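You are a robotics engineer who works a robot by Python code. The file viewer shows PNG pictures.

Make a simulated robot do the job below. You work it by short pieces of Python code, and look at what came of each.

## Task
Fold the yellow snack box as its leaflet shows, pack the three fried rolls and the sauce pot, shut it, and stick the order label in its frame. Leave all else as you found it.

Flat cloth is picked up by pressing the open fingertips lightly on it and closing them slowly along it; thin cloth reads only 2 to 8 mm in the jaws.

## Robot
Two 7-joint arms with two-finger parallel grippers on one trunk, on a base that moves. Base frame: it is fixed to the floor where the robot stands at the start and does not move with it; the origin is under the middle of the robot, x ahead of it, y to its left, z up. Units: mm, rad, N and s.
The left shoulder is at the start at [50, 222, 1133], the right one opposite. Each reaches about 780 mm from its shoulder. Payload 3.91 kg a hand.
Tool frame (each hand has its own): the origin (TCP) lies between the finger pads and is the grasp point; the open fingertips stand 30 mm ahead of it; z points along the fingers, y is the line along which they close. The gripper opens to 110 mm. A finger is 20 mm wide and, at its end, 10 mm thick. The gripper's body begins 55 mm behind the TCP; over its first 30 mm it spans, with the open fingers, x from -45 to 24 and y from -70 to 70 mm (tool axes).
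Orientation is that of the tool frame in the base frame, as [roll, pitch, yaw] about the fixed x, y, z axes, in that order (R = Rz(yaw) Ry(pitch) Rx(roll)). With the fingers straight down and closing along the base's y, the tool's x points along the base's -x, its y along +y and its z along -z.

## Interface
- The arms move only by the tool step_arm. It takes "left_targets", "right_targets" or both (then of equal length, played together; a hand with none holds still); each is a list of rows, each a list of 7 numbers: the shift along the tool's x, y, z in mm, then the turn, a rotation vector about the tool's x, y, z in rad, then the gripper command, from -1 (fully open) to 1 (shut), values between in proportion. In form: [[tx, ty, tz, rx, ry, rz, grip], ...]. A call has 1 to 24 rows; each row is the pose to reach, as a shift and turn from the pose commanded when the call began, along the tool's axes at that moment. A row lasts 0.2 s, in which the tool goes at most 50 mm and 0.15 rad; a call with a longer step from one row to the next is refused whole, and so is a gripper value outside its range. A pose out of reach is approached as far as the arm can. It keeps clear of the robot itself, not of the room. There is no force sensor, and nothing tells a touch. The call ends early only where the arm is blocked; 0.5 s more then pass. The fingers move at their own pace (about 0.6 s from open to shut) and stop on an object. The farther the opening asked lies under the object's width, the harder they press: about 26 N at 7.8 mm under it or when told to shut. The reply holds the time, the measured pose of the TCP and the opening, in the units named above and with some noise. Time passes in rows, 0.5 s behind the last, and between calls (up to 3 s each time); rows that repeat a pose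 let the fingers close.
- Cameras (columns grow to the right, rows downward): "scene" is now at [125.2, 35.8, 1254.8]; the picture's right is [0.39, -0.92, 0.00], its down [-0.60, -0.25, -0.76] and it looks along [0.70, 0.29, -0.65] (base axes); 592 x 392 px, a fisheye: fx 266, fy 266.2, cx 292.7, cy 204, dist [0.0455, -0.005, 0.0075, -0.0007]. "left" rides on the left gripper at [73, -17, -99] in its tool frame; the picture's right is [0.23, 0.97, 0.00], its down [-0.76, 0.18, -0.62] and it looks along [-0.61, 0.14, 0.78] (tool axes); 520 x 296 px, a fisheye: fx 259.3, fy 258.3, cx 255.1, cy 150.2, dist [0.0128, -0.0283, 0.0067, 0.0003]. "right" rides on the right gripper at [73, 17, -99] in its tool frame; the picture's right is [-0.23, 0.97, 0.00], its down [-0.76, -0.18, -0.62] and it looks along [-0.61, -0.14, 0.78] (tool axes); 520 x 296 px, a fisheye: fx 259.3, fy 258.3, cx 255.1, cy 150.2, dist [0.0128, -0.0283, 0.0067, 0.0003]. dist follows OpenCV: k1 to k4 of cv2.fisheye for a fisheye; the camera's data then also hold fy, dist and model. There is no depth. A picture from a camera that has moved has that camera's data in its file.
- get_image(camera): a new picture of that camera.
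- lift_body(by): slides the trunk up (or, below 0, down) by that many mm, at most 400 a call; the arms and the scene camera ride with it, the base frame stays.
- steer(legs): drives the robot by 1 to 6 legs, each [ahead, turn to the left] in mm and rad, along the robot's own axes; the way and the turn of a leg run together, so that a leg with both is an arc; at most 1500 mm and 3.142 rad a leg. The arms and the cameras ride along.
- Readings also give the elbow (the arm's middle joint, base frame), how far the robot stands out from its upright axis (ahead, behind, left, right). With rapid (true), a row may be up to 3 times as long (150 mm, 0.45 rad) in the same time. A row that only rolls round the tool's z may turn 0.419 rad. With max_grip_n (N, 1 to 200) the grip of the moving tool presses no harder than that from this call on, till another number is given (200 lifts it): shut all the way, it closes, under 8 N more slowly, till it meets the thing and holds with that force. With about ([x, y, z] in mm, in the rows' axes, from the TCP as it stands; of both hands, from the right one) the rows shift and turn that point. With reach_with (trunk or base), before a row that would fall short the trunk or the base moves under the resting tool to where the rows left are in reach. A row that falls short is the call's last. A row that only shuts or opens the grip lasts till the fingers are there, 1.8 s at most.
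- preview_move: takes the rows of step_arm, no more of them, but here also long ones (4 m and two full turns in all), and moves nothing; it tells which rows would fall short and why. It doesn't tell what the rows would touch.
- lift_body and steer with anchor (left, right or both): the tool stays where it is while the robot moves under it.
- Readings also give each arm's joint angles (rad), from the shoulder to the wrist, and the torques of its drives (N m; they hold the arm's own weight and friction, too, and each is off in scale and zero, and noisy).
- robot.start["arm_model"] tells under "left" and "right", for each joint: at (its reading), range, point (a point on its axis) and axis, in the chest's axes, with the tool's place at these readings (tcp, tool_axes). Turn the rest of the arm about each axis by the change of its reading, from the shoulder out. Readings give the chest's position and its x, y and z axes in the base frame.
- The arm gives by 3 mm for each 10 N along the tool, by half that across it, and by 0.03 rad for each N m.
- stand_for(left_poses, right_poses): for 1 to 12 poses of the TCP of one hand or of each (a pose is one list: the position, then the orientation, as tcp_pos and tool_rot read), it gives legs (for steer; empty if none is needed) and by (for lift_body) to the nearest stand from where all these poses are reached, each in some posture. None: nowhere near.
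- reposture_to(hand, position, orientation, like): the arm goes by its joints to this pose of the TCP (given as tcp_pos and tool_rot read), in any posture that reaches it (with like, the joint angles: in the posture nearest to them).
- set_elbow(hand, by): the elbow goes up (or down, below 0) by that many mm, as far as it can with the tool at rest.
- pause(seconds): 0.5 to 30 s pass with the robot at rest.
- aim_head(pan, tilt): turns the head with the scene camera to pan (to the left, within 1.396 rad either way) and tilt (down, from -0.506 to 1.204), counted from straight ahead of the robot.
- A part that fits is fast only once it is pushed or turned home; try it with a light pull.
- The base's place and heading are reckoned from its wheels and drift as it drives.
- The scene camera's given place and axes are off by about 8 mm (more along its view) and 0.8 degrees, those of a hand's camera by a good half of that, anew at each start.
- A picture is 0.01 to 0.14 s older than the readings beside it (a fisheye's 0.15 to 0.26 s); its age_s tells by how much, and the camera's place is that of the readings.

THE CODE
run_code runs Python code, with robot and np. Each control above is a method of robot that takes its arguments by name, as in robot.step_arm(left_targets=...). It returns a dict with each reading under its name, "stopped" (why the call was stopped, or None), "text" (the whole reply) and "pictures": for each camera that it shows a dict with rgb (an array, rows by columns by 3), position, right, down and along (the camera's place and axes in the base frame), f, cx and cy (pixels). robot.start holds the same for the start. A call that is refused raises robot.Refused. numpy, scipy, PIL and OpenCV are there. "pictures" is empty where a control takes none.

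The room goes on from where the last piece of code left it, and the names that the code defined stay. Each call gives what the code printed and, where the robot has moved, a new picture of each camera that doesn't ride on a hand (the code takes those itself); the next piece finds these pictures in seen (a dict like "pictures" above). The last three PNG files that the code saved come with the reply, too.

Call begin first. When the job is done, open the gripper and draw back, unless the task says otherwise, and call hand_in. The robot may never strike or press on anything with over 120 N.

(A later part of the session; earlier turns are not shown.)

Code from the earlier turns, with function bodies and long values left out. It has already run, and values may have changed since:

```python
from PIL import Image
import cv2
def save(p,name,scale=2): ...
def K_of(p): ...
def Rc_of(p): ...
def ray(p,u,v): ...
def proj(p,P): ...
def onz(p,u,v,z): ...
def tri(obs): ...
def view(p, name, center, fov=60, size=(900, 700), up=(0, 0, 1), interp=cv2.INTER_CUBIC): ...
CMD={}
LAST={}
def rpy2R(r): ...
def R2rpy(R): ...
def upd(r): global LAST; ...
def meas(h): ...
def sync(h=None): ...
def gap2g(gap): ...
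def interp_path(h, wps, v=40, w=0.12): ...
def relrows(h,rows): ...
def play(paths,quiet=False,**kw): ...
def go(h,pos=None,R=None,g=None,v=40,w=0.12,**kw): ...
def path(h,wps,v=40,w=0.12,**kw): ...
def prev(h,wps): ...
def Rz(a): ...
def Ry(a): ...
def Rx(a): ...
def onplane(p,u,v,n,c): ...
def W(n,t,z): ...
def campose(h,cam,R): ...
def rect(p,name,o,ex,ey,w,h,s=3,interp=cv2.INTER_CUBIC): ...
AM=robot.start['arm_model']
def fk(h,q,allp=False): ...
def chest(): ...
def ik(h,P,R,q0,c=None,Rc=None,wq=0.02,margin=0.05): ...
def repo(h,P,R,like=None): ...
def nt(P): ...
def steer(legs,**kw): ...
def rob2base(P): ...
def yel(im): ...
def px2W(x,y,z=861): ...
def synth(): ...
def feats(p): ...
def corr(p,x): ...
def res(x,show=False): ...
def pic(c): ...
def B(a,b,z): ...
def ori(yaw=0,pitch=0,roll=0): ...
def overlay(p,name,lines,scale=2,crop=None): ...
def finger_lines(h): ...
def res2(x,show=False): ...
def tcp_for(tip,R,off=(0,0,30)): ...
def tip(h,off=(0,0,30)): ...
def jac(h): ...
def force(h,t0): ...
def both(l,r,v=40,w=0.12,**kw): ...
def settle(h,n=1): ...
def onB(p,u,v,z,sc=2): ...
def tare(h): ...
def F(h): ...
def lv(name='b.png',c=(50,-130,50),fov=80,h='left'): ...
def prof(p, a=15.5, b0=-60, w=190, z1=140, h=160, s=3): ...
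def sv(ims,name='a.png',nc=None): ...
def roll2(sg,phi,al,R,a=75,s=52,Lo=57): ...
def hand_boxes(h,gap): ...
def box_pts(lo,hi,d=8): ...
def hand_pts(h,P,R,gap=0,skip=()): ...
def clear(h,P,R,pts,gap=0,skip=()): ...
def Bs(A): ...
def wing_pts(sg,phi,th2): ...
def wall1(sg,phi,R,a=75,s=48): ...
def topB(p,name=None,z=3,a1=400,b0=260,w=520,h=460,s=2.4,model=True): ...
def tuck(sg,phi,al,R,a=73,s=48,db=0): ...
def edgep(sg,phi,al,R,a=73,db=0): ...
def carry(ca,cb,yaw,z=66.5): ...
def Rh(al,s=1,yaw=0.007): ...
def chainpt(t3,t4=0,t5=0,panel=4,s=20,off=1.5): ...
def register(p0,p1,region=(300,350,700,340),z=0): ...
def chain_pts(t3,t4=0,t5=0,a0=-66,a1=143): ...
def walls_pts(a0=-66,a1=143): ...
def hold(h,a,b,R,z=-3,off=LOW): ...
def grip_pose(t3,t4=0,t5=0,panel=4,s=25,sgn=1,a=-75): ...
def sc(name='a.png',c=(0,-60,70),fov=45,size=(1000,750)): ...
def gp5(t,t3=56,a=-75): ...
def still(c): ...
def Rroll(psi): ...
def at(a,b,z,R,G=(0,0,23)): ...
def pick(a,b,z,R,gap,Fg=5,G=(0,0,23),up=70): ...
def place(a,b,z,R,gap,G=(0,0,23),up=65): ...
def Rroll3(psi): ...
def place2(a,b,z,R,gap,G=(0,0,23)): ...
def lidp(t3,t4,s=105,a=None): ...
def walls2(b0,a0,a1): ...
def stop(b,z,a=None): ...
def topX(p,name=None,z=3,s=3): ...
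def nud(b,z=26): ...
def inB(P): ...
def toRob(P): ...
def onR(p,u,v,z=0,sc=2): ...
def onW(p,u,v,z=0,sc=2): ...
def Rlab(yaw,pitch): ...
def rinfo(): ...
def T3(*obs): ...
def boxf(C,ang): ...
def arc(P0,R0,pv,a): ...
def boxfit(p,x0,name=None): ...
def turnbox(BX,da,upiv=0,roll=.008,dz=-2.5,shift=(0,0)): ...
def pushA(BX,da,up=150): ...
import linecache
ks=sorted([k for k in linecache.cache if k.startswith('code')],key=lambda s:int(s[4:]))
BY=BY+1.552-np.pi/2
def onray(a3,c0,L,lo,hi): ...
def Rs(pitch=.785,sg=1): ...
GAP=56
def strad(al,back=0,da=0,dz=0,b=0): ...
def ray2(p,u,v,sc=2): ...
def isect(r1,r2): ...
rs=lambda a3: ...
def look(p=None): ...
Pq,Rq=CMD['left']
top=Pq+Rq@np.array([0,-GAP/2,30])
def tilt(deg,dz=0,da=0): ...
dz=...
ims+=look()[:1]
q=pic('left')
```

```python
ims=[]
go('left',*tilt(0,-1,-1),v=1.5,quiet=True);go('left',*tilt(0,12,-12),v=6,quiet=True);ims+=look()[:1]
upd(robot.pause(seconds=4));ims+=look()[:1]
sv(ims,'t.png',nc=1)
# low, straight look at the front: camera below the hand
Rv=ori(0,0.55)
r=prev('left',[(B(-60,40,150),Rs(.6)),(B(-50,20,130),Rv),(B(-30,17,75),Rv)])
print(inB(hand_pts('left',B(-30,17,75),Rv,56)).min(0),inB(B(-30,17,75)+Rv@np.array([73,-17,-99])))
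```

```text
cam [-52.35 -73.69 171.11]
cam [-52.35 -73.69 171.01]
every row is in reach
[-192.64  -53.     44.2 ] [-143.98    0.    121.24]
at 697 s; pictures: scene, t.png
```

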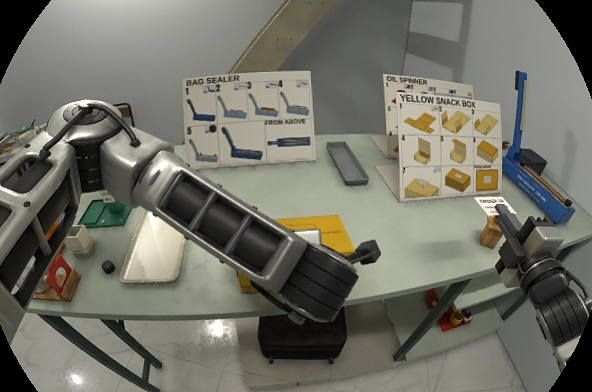

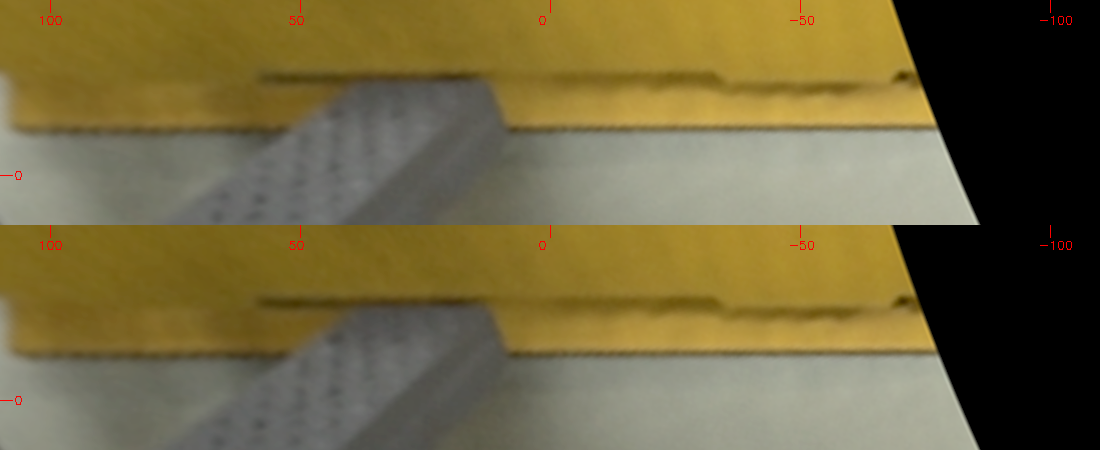

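```python
q=pic('left');save(q,'h.png',2);print(tip('left',(0,-GAP/2,30)),F('left'))
p=pic('scene');view(p,'a.png',B(40,0,30),fov=45,size=(1100,700))
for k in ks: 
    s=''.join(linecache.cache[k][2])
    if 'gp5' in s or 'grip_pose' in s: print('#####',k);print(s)
```

```text
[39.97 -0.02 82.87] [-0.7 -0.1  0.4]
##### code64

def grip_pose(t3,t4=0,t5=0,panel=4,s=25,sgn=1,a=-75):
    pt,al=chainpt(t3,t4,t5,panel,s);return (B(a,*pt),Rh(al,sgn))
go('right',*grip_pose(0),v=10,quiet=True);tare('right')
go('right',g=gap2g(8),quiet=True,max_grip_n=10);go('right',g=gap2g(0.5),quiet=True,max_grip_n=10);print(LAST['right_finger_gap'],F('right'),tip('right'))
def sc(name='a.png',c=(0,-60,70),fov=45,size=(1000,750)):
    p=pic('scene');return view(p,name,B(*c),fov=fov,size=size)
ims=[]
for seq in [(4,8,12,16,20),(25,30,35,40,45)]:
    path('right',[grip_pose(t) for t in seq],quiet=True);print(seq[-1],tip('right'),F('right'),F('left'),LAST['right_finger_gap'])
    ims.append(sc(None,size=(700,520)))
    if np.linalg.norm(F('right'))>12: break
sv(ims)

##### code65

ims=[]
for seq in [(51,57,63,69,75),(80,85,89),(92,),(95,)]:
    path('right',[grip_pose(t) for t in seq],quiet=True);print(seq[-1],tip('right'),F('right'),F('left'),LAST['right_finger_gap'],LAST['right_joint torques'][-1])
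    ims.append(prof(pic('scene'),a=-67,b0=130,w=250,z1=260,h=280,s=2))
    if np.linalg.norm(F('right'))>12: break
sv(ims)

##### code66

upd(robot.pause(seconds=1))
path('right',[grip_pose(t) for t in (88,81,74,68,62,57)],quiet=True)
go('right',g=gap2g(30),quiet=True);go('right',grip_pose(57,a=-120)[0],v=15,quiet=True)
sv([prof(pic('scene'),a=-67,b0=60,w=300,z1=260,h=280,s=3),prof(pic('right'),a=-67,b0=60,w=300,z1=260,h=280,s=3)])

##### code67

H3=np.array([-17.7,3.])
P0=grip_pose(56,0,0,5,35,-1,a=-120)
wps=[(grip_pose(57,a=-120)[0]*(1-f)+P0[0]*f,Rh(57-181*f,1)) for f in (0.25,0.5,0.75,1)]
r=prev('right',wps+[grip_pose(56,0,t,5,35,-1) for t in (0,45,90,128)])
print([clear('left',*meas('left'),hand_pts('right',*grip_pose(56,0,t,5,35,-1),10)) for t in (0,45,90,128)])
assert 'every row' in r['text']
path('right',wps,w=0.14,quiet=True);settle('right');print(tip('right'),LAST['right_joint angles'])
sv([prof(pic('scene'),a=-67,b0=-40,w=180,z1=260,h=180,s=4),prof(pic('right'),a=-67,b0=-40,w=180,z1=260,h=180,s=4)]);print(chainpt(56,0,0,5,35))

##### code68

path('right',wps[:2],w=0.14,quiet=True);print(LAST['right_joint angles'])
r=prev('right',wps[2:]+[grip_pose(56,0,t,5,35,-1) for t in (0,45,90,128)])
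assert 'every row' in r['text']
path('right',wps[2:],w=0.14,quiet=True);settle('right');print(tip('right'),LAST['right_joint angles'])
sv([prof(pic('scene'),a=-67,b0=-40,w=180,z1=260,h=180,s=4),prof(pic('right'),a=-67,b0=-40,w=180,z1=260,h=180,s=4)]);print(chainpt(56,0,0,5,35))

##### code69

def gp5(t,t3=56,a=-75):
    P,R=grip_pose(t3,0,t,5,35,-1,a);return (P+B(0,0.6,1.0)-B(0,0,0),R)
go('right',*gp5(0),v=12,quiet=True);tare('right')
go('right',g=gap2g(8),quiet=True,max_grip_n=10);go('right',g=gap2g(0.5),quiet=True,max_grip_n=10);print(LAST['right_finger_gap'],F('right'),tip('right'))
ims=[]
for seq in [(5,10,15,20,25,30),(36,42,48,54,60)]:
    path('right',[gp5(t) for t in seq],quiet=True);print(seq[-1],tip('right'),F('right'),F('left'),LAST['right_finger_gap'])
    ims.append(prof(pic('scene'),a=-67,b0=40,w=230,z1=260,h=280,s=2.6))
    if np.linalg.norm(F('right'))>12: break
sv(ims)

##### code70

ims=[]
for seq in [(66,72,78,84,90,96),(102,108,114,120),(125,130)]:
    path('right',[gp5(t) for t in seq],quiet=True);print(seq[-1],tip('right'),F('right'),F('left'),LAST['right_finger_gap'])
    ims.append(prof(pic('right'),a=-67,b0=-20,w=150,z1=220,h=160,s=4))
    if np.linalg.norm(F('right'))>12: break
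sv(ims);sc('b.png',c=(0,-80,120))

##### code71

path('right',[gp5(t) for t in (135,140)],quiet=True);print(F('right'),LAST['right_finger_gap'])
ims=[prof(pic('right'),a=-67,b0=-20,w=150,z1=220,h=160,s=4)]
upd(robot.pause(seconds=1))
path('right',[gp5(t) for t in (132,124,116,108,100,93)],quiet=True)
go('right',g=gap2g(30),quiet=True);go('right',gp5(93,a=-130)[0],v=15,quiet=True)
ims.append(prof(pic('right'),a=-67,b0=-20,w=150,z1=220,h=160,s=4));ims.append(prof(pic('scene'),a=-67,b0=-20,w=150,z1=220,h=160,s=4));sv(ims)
at 697 s; pictures: h.png, a.png
```

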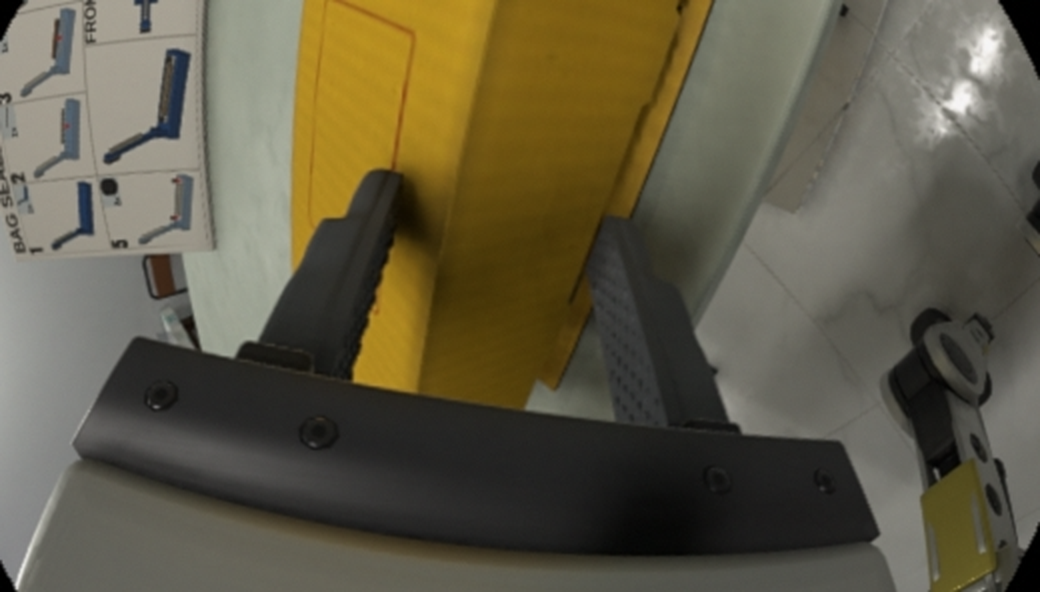

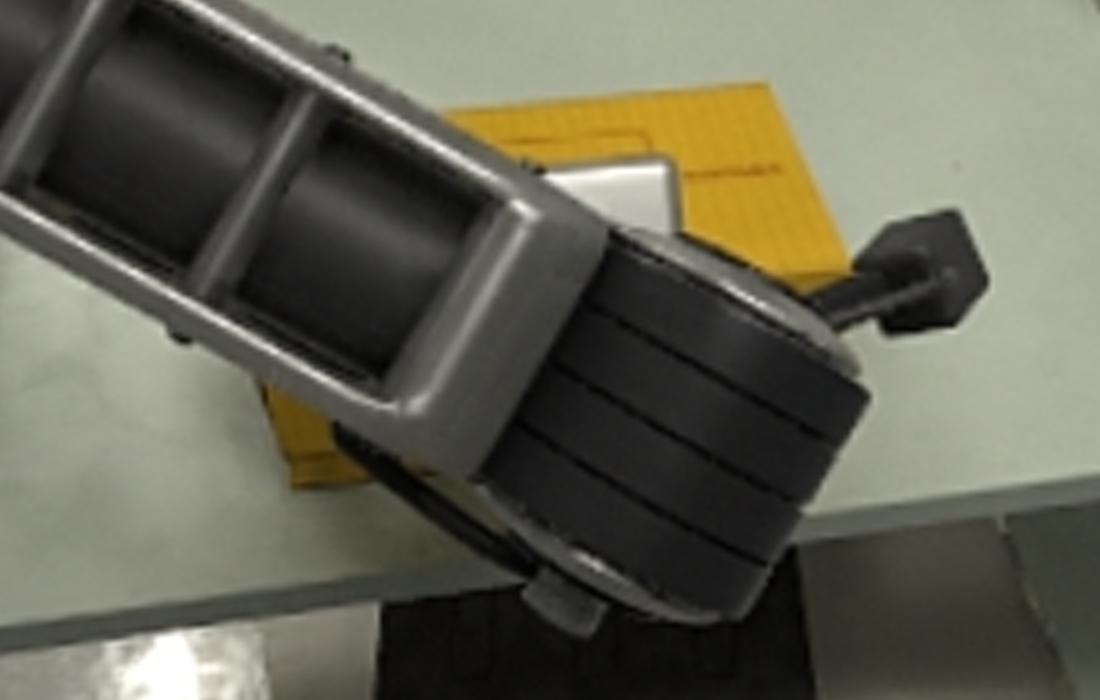

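```python
r=prev('left',[tilt(8,0),tilt(14,-8),tilt(17,-8)])
path('left',[tilt(0,10,-1),tilt(3,4,-1),tilt(6.5,0,-.6),tilt(8,-2,-.6)],v=3,w=.03,quiet=True);tare('left')
def rep(s):
    zs=[];fs=[]
    for i in range(3):
        upd(robot.pause(seconds=.5));zs.append(tip('left',(0,-GAP/2,30)));fs.append(F('left'))
    print(s,np.mean(zs,0).round(2),np.mean(fs,0).round(1));return np.mean(fs,0)
ims=[]
for dg,dz in((8,-3.5),(8,-5.5),(10,-5.5),(12,-5.5)):
    go('left',*tilt(dg,dz,-.6),v=2,w=.02,quiet=True);f=rep((dg,dz));ims+=look()[:1]
    if f[0]<-6: break
sv(ims,'t.png',nc=1)
```

```text
every row is in reach
(8, -3.5) [49.35 -0.61 66.81] [ 1.1 -0.1  2. ]
cam [-54.32 -75.03 141.49]
(8, -5.5) [50.23 -1.19 66.13] [ 2.2 -0.3  4.4]
cam [-54.17 -74.44 141.4 ]
(10, -5.5) [50.26 -0.14 66.55] [-0.  -1.1  6.4]
cam [-57.34 -74.34 136.95]
(12, -5.5) [49.47 -0.02 66.93] [-2.1 -1.   3.6]
cam [-60.55 -72.78 131.78]
at 710 s; pictures: scene, t.png
```

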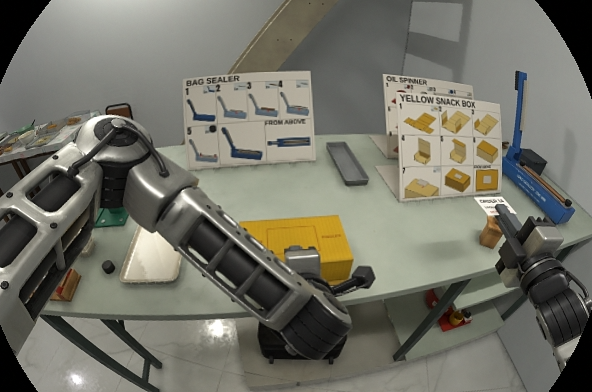

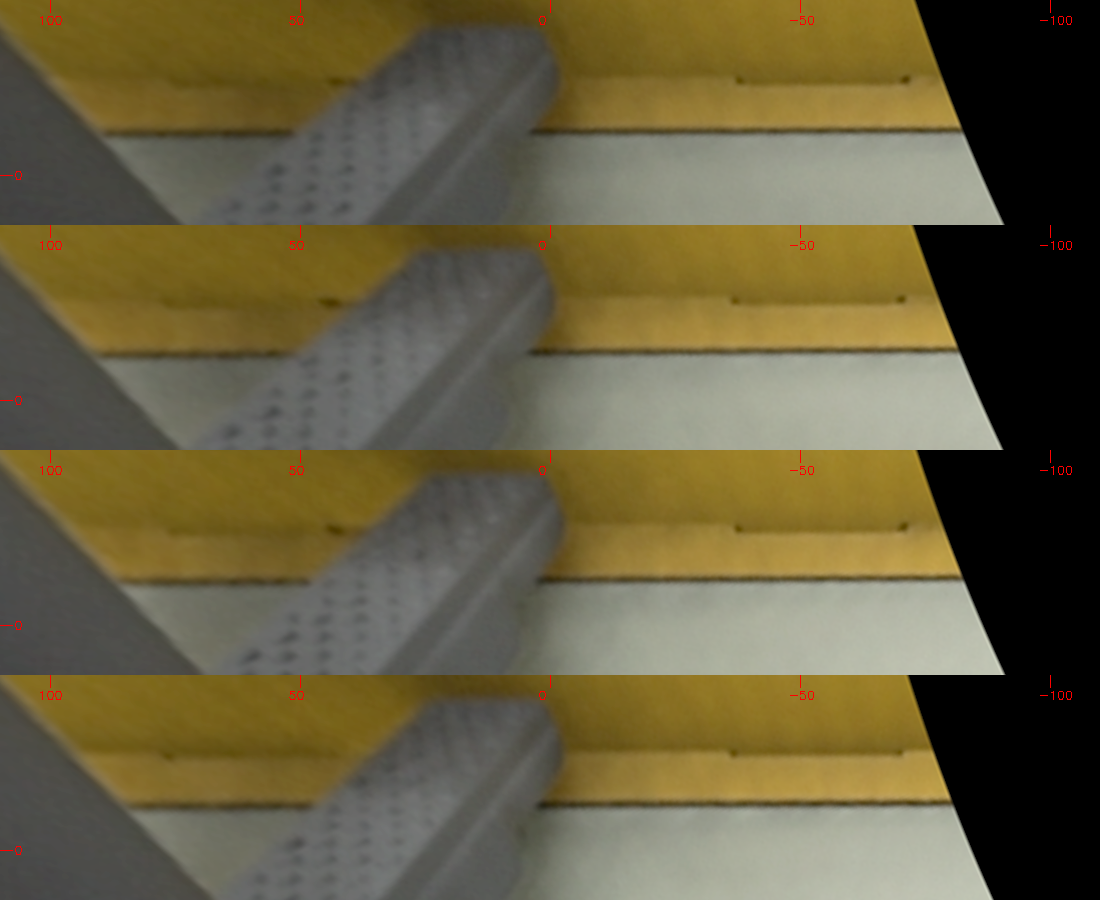

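```python
def zoom(n=3):
    upd(robot.pause(seconds=.5));acc=[]
    for i in range(n):
        q=pic('left')
        if i==0: q0=q
        acc.append(q['rgb'].astype(float))
    q0=dict(q0);q0['rgb']=np.mean(acc,0).astype(np.float32)
    im=rect(q0,None,B(30,-15,3),Rz(BY)@np.array([0,-1.,0]),Rz(BY)@np.array([-1.,0,0]),70,26,14).astype(float)
    return np.clip((np.clip(im,0,255)/255)**.8*360,0,255).astype(np.uint8)
ims=[zoom()]
for dg,dz in((12,-8),(13.5,-9.5)):
    go('left',*tilt(dg,dz,-.6),v=2,w=.02,quiet=True);f=rep((dg,dz));ims.append(zoom())
    if f[0]<-7 or f[2]>12: break
sv(ims,'t.png',nc=1)
```

```text
(12, -8) [49.5   0.28 64.46] [-2.5 -0.3  7.1]
(13.5, -9.5) [49.04 -0.58 64.05] [-4.9  0.8 11.9]
at 716 s; pictures: scene, t.png
```

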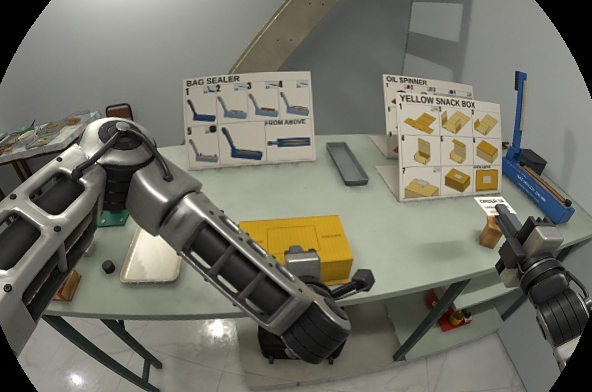

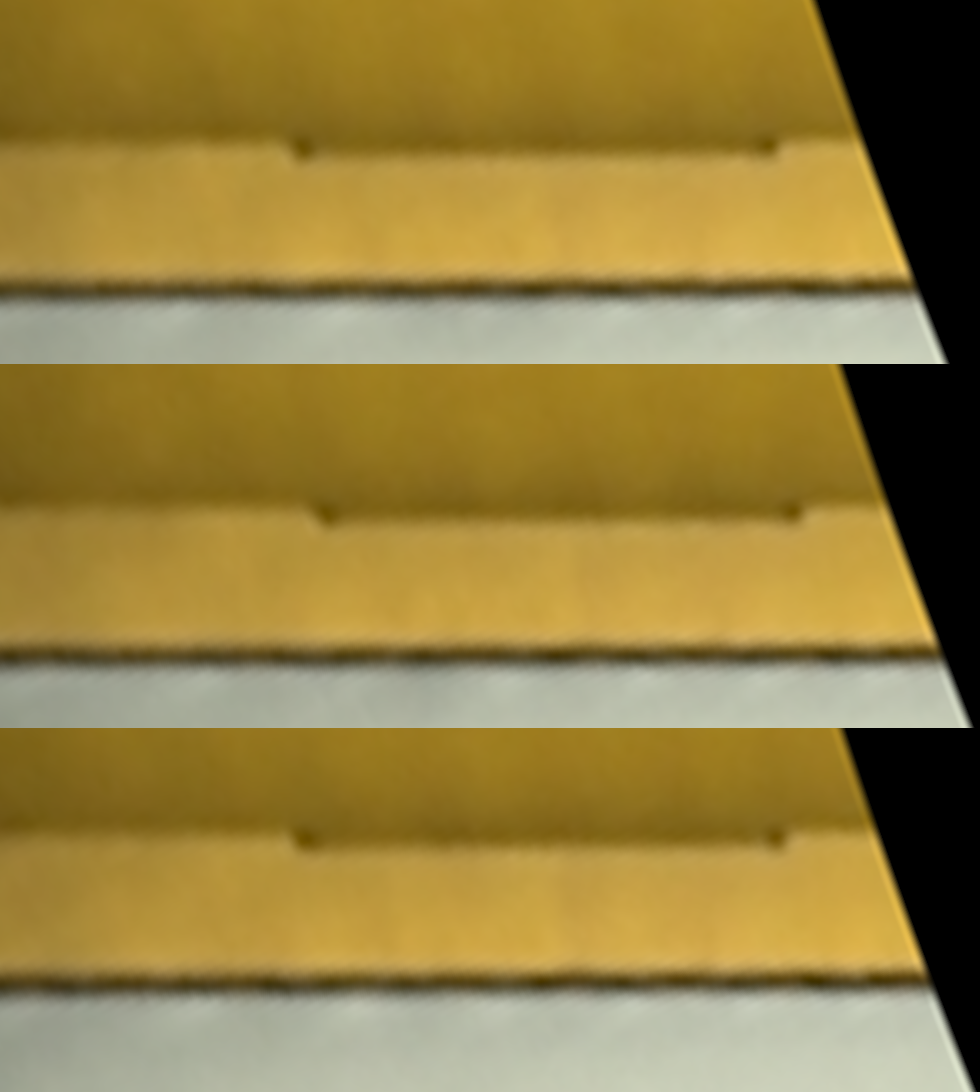

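```python
go('left',*tilt(5,-9,-1.5),v=2,w=.03,quiet=True);rep('lower off');ims=[zoom()]
go('left',*tilt(5,-2,-1.5),v=1.5,quiet=True);go('left',*tilt(5,8,-3),v=4,quiet=True);rep('free');ims.append(zoom())
upd(robot.pause(seconds=4));ims.append(zoom())
sv(ims,'t.png',nc=1);save(pic('left'),'h.png',2)
```

```text
lower off [50.28 -0.18 64.31] [-1.1  0.9  9. ]
free [47.67  0.24 77.14] [ 0.8 -0.3 -2. ]
at 729 s; pictures: scene, t.png, h.png
```

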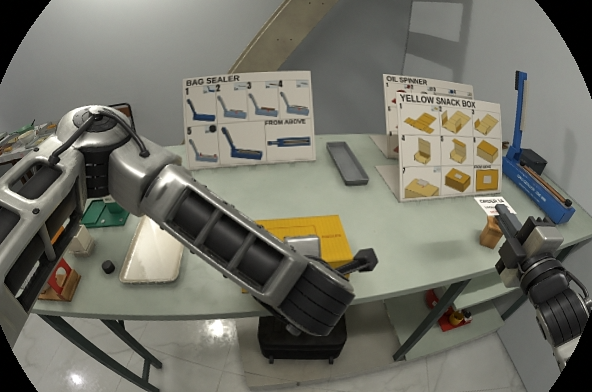

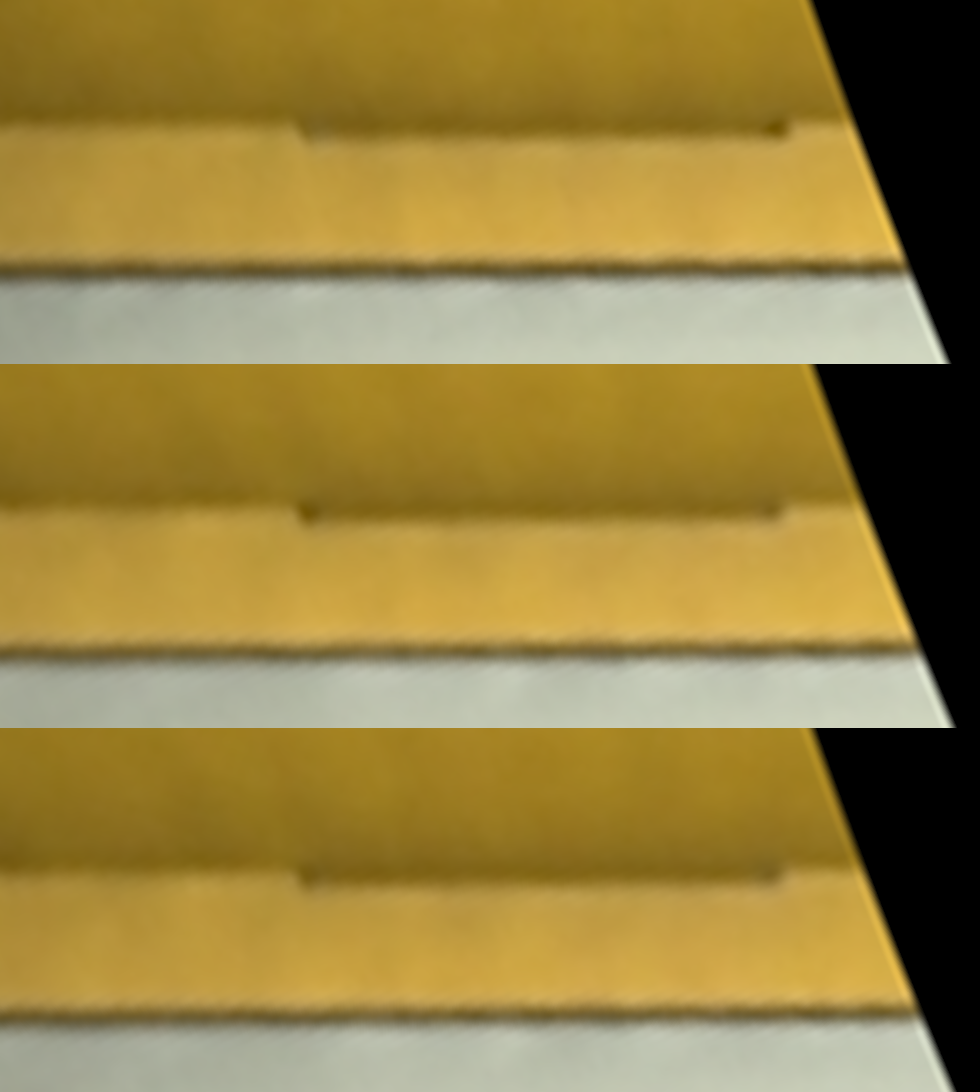

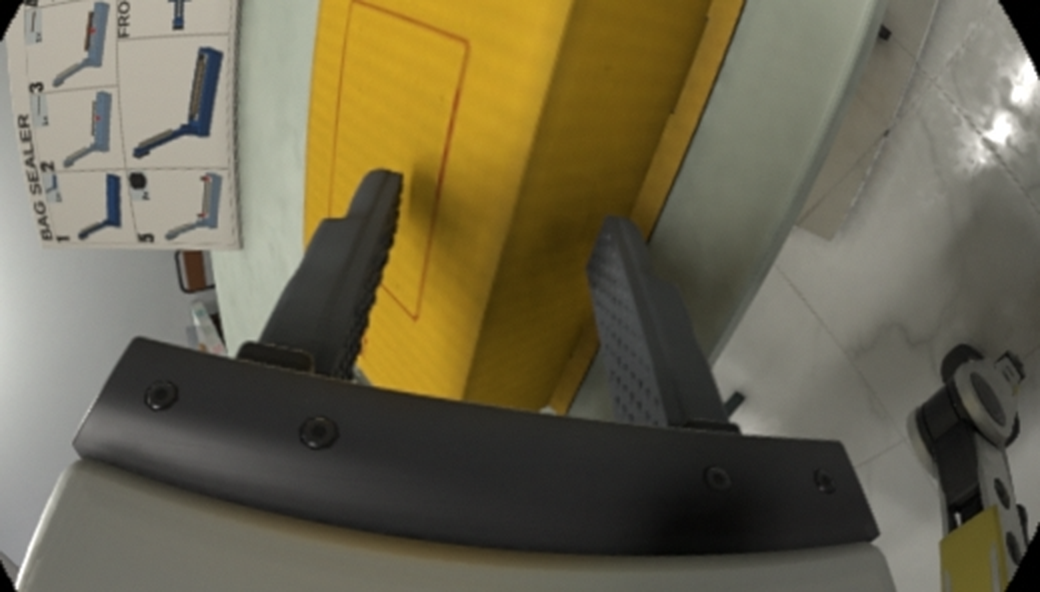

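```python
go('left',*tilt(0,40,-25),v=10,quiet=True)
Rv=ori(0,0.45)
wps=[(B(-40,30,160),Rs(.6)),(B(-30,17,140),Rv,-1),(B(-5,17,115),Rv)]
r=prev('left',wps);assert 'every row' in r['text']
path('left',wps,v=25,quiet=True)
q=still('left');save(q,'h.png',2);print(inB(q['position']))
im=topB(q,None,z=3,a1=45,b0=115,w=230,h=50,s=5,model=False);Image.fromarray(im).save('t.png')
```

```text
every row is in reach
[-114.31   -1.1   170.57]
at 735 s; pictures: scene, h.png, t.png
```

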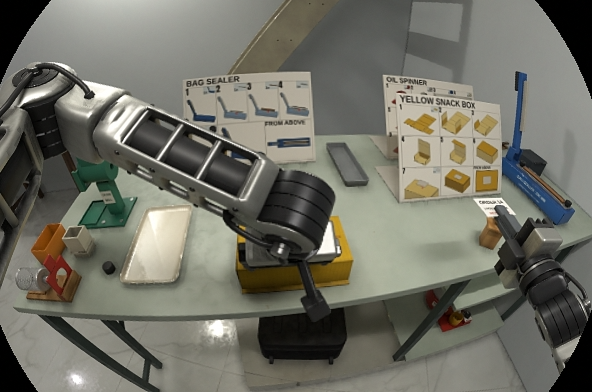

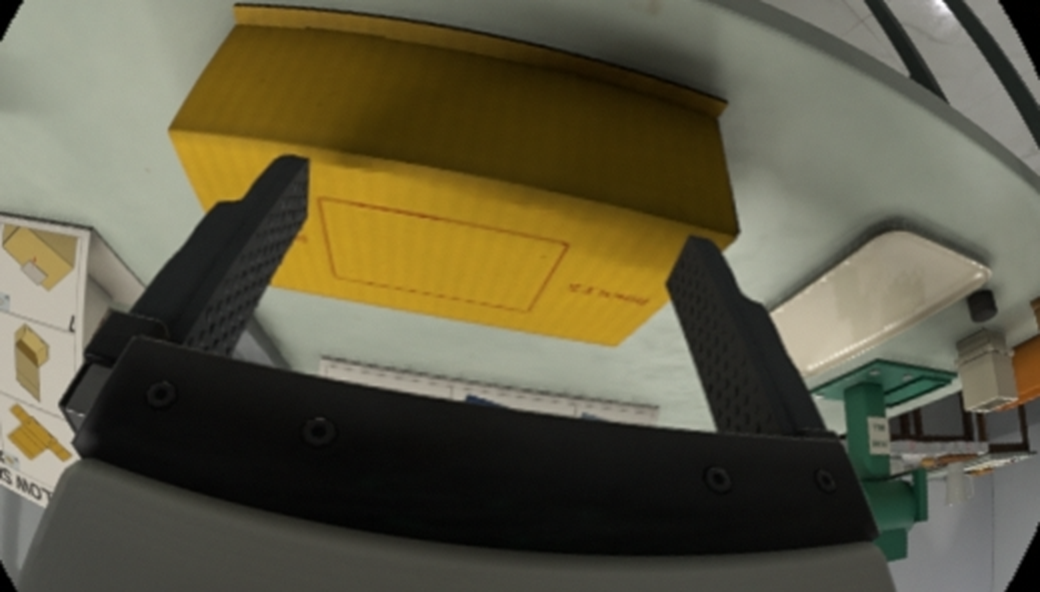

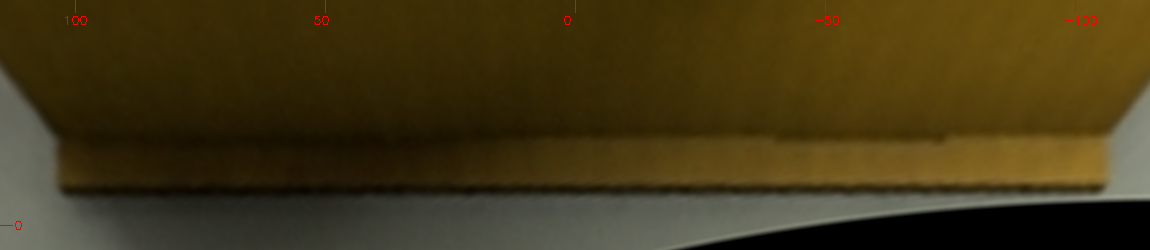

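```python
R=ori(0)
path('left',[(tcp_for(B(33,-1.5,100),R),R,gap2g(98)),(tcp_for(B(33,-1.5,73),R),R)],v=15,quiet=True);settle('left');tare('left')
for z in(67,65,63,61,59.5):
    go('left',tcp_for(B(33,-1.5,z),R),v=3,quiet=True);f=F('left');print(z,tip('left'),f)
    if f[2]>10: break
go('left',tcp_for(B(33,-1.5,72),R),v=3,quiet=True)
R=ori(0,-.1);go('left',B(95,15,150),R,g=-1,v=20,quiet=True)
q=still('left');save(q,'h.png',2);topB(q,'t.png',z=65,a1=160,b0=120,w=240,h=170,s=4.5,model=False);print(inB(q['position']))
```

```text
67 [32.49 -0.83 68.9 ] [-0.1  0.5  0.1]
65 [32.59 -0.86 65.2 ] [-0.5  0.6  0.8]
63 [32.57 -0.82 65.  ] [-0.6 -0.9  4.2]
61 [32.55 -0.76 64.9 ] [-0.4 -0.3  7.9]
59.5 [32.61 -0.76 64.9 ] [-1.3  0.8 13.1]
[ 29.07  -0.88 256.76]
at 743 s; pictures: scene, h.png, t.png
```

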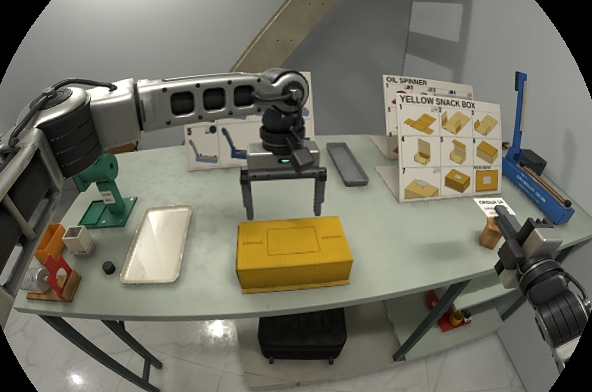

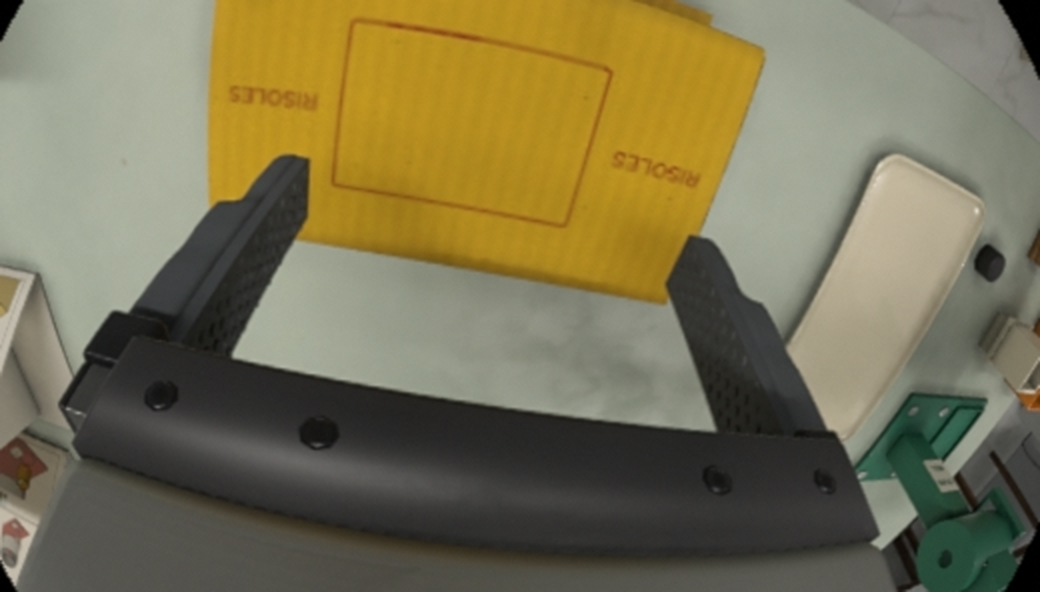

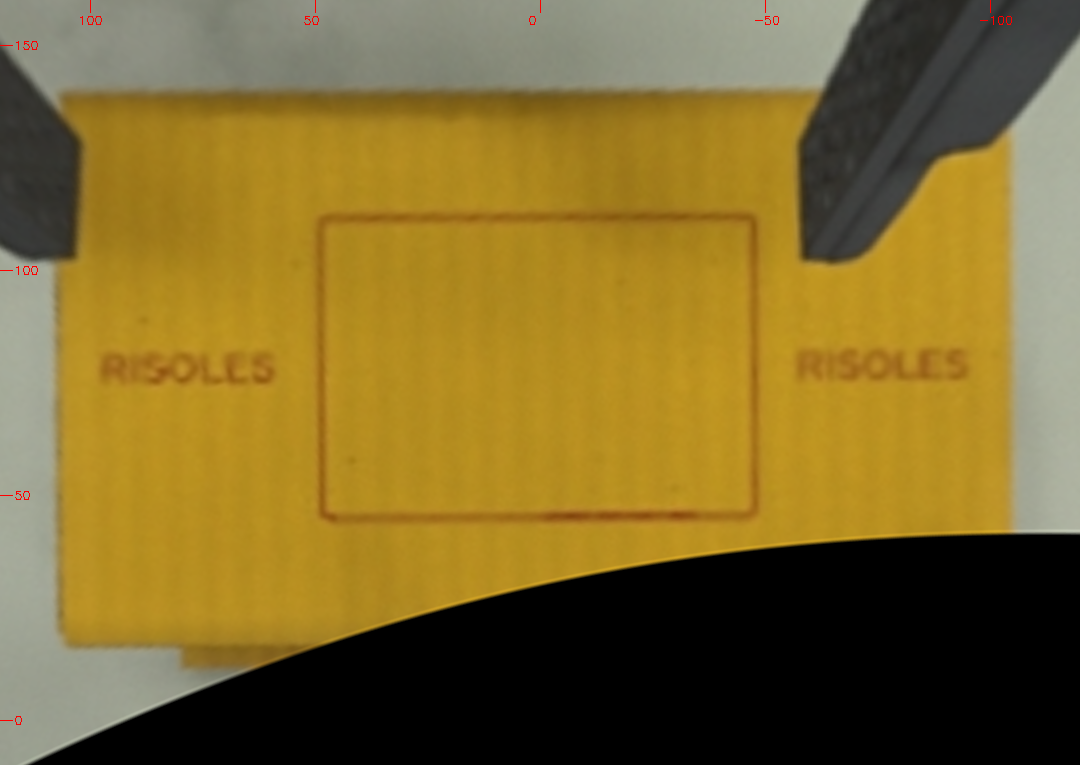

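```python
FC=np.array([78.5,0.4]);ZL=65.
def labpose(h=0,pitch=.42,yaw=-.125,L=64,off=0):
    R=Rlab(yaw,pitch);return B(FC[0]+26,FC[1],ZL+h)-R@np.array([off,0,L]),R
print(AM['right']['range'])
q0=LAST['right_joint angles'];c,Rc=chest();print(inB(c))
for dc,dh in[((0,0,0),0),((-50,0,0),0),((-50,0,45),0),((-50,60,45),0),((-50,0,45),.14)]:
    for h in(0,60):
        qq,e1,e2,el=ik('right',*labpose(h),q0,c+B(*dc)-B(0,0,0),Rz(dh)@Rc);print(dc,dh,h,qq.round(2),round(e1,1),inB(el).round(0))
wps=[(B(20,-300,170),Rlab(-.05,.2)),(B(50,-150,150),Rlab(-.1,.35)),labpose(45)]
r=prev('right',wps+[labpose(0),labpose(0,L=120)])
```

```text
[[-1.15192, 2.96706], [-0.40143, 2.56563], [-2.56563, 2.56563], [0.03491, 2.51327], [-2.86234, 2.86234], [-2.00713, 2.00713], [-3.00197, 3.00197]]
[-393.16   47.87  320.8 ]
(0, 0, 0) 0 0 [-0.1  -0.35 -0.65  1.98 -0.89 -1.03 -1.09] 0.0 [-369.  -65.   45.]
(0, 0, 0) 0 60 [ 0.05 -0.35 -0.72  2.07 -0.83 -1.27 -1.16] 0.0 [-328.  -68.   47.]
(-50, 0, 0) 0 0 [ 0.08 -0.35 -0.58  1.82 -0.81 -1.04 -1.06] 0.0 [-368.  -72.   47.]
(-50, 0, 0) 0 60 [ 0.22 -0.35 -0.63  1.9  -0.74 -1.25 -1.12] 0.0 [-332.  -75.   55.]
(-50, 0, 45) 0 0 [ 0.02 -0.35 -0.54  1.73 -0.87 -0.89 -0.99] 0.0 [-385.  -70.   90.]
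(-50, 0, 45) 0 60 [ 0.11 -0.35 -0.6   1.84 -0.79 -1.09 -1.08] 0.0 [-360.  -72.   94.]
(-50, 60, 45) 0 0 [ 0.03 -0.21 -0.47  1.85 -0.67 -0.91 -1.08] 0.0 [-387.  -53.   77.]
(-50, 60, 45) 0 60 [ 0.12 -0.21 -0.51  1.97 -0.61 -1.11 -1.16] 0.0 [-360.  -53.   81.]
(-50, 0, 45) 0.14 0 [-0.02 -0.28 -0.47  1.84 -0.87 -0.94 -0.96] 0.0 [-377.  -82.   82.]
(-50, 0, 45) 0.14 60 [ 0.07 -0.3  -0.51  1.96 -0.81 -1.12 -1.08] 0.0 [-354.  -75.   86.]
every row is in reach
at 743 s; pictures: scene
```

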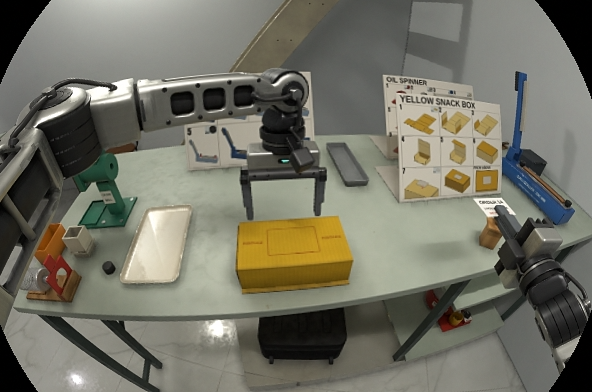

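```python
RP=ori(np.pi)
PW=tcp_for(B(160,0,110),RP)
r=prev('left',[(B(130,15,160),ori(1.5)),(PW,RP),(tcp_for(B(112,0,66),RP),RP)]);assert 'every row' in r['text']
path('left',[(B(130,15,160),ori(1.5),1),(PW,RP)],v=30,w=.14,quiet=True)
wps=[(B(20,-300,170),Rlab(-.05,.2)),(B(45,-150,145),Rlab(-.1,.38)),labpose(32)]
print([clear('left',PW,RP,hand_pts('right',*w)) for w in wps],clear('left',tcp_for(B(110,0,66),RP),RP,hand_pts('right',*labpose(0))))
r=prev('right',wps);assert 'every row' in r['text']
path('right',wps,v=22,w=.08);settle('right');print(LAST['right_joint angles'],inB(LAST['right_elbow']))
q=still('left');save(q,'h.png',2);p=pic('scene');view(p,'a.png',B(70,0,80),fov=40,size=(1100,750));save(pic('right'),'r.png',2)
```

```text
left hand would fall short: row 2, 3 (row 2: joint 7 at its end (1 is at the shoulder); short by 19.0 mm and 2.286 rad; another posture of the arm reaches the last pose; with reach_with the robot looks for a place from which the rows are in reach)
Traceback (most recent call last):
  File "code162", line 3, in <module>
    r=prev('left',[(B(130,15,160),ori(1.5)),(PW,RP),(tcp_for(B(112,0,66),RP),RP)]);assert 'every row' in r['text']
                                                                                          ^^^^^^^^^^^^^^^^^^^^^^^^
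AssertionError
at 743 s; pictures: scene
```

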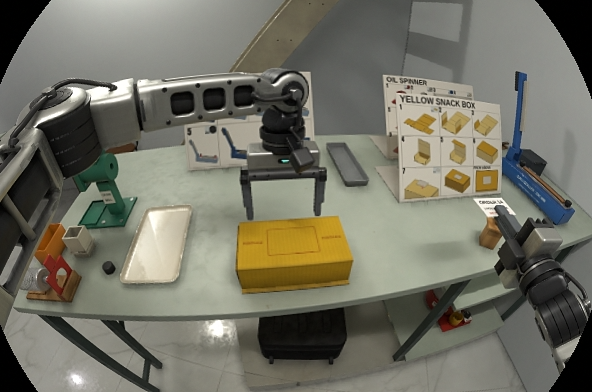

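```python
go('left',B(130,15,160),ori(1.5),g=1,v=30,w=.14,quiet=True)
r=prev('left',[(PW,RP),(tcp_for(B(112,0,66),RP),RP)]);assert 'every row' in r['text']
go('left',PW,RP,v=30,w=.14,quiet=True)
wps=[(B(20,-300,170),Rlab(-.05,.2)),(B(45,-150,145),Rlab(-.1,.38)),labpose(32)]
print([clear('left',PW,RP,hand_pts('right',*w)) for w in wps],clear('left',tcp_for(B(110,0,66),RP),RP,hand_pts('right',*labpose(0))))
r=prev('right',wps);assert 'every row' in r['text']
path('right',wps,v=22,w=.08);settle('right');print(LAST['right_joint angles'],inB(LAST['right_elbow']))
q=still('left');save(q,'h.png',2);p=pic('scene');view(p,'a.png',B(70,0,80),fov=40,size=(1100,750));save(pic('right'),'r.png',2)
```

```text
every row is in reach
[('body', 227.4), ('body', 96.4), ('F-', 70.6)] ('F-', 19.2)
every row is in reach
right at [392.8 712.5 982.5] err [ 0.88  2.2  -0.1 ] rerr(mrad) [-2.33 -5.16  7.7 ] gap 0.0 t 753.5
[0.323, -0.026, -0.937, 2.04, -0.648, -1.506, -0.775] [-264.24 -165.24   37.7 ]
at 755 s; pictures: scene, h.png, a.png, r.png
```

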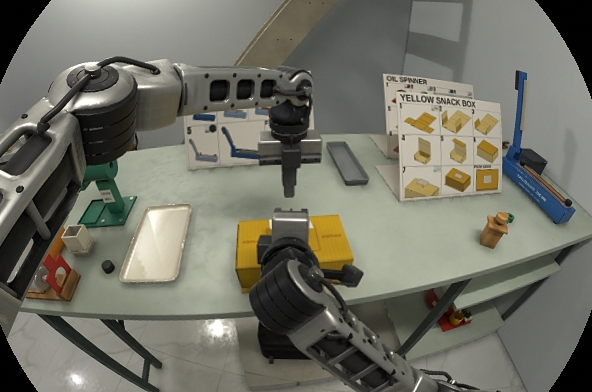

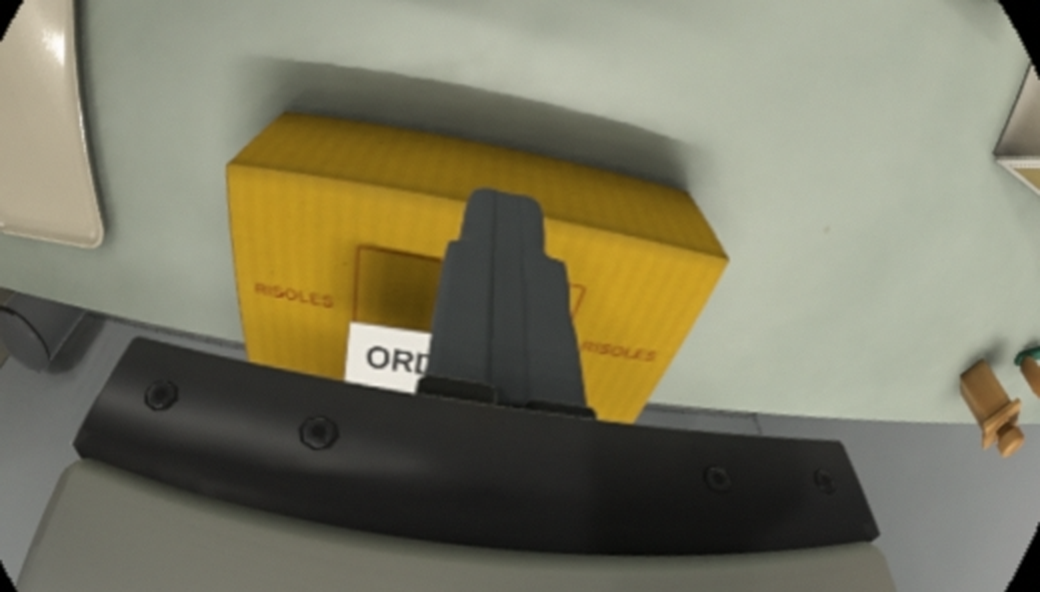

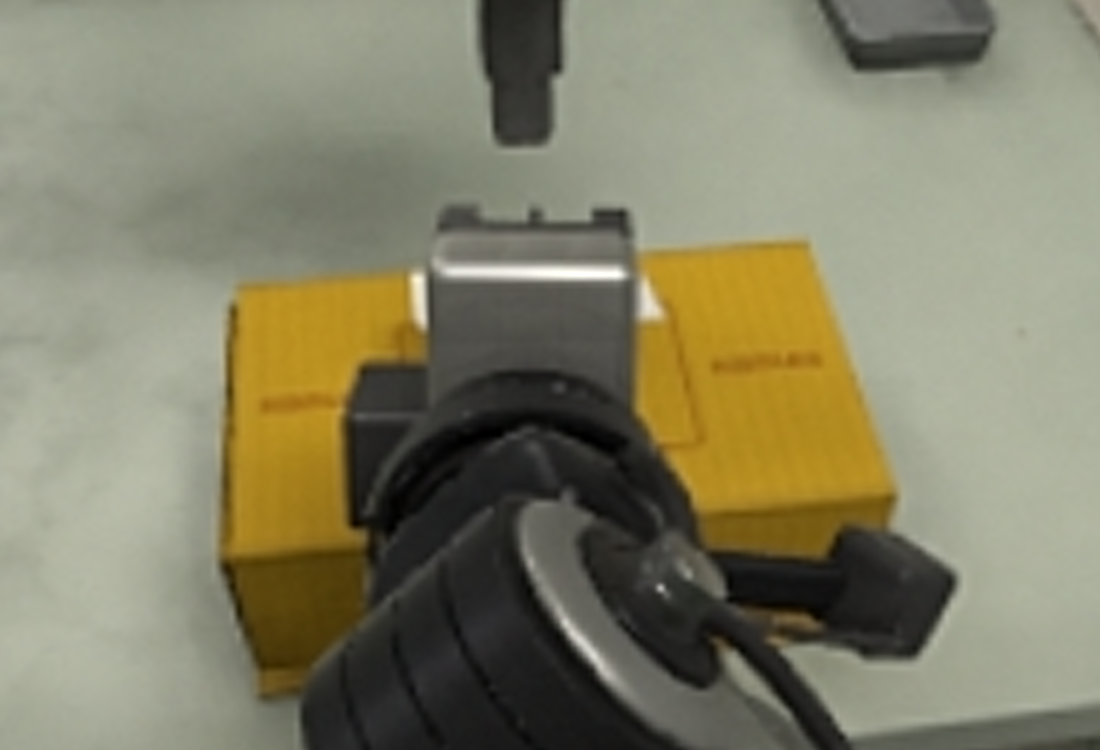

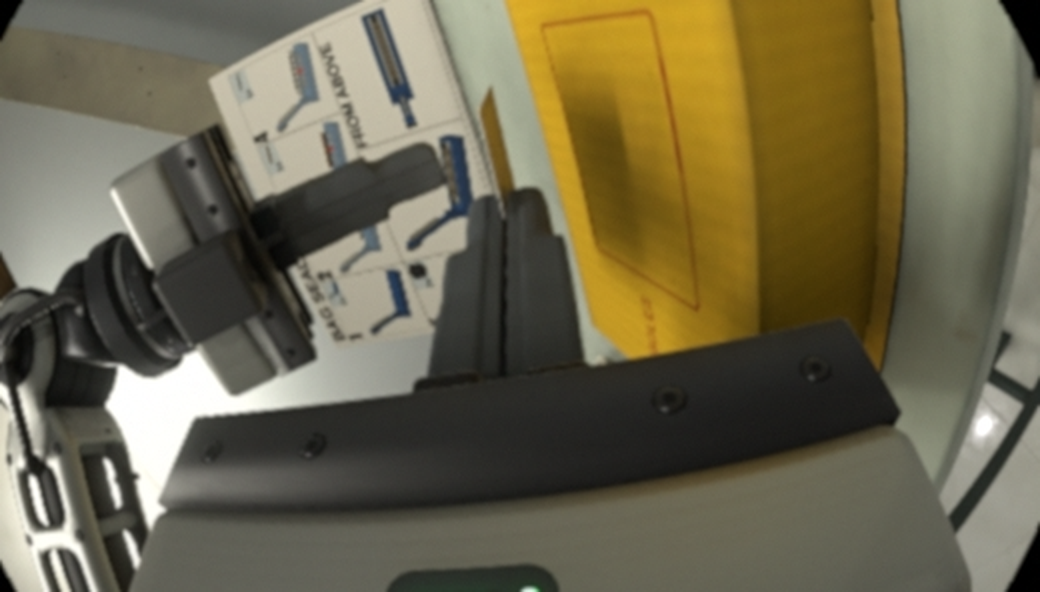

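```python
RV=ori(np.pi,-.42);PV=B(135,-15,165)
print(clear('left',PV,RV,hand_pts('right',*meas('right')),110))
r=prev('left',[(PV,RV)]);assert 'every row' in r['text']
go('left',PV,RV,g=-1,v=15,w=.1,quiet=True)
q=still('left');save(q,'h.png',2)
Pr,Rr=meas('right')
# label plane view in right tool axes: x to the right, z up the picture
im=rect(q,None,Pr+Rr@np.array([-60,0,85.]),Rr[:,0],-Rr[:,2],120,95,8).copy()
for x in range(-60,61,10): cv2.line(im,((x+60)*8,0),((x+60)*8,14),(255,0,0));cv2.putText(im,str(x),((x+60)*8-8,28),0,.45,(255,0,0))
for z in range(-10,81,10): cv2.line(im,(0,(85-z)*8),(14,(85-z)*8),(255,0,0));cv2.putText(im,str(z),(16,(85-z)*8+4),0,.45,(255,0,0))
Image.fromarray(im).save('l.png');topB(q,'t.png',z=65,a1=160,b0=120,w=240,h=170,s=4.5,model=False);print(inB(q['position']))
```

```text
('body', 32.6)
every row is in reach
[163.52   3.27 285.19]
at 757 s; pictures: scene, h.png, l.png, t.png
```

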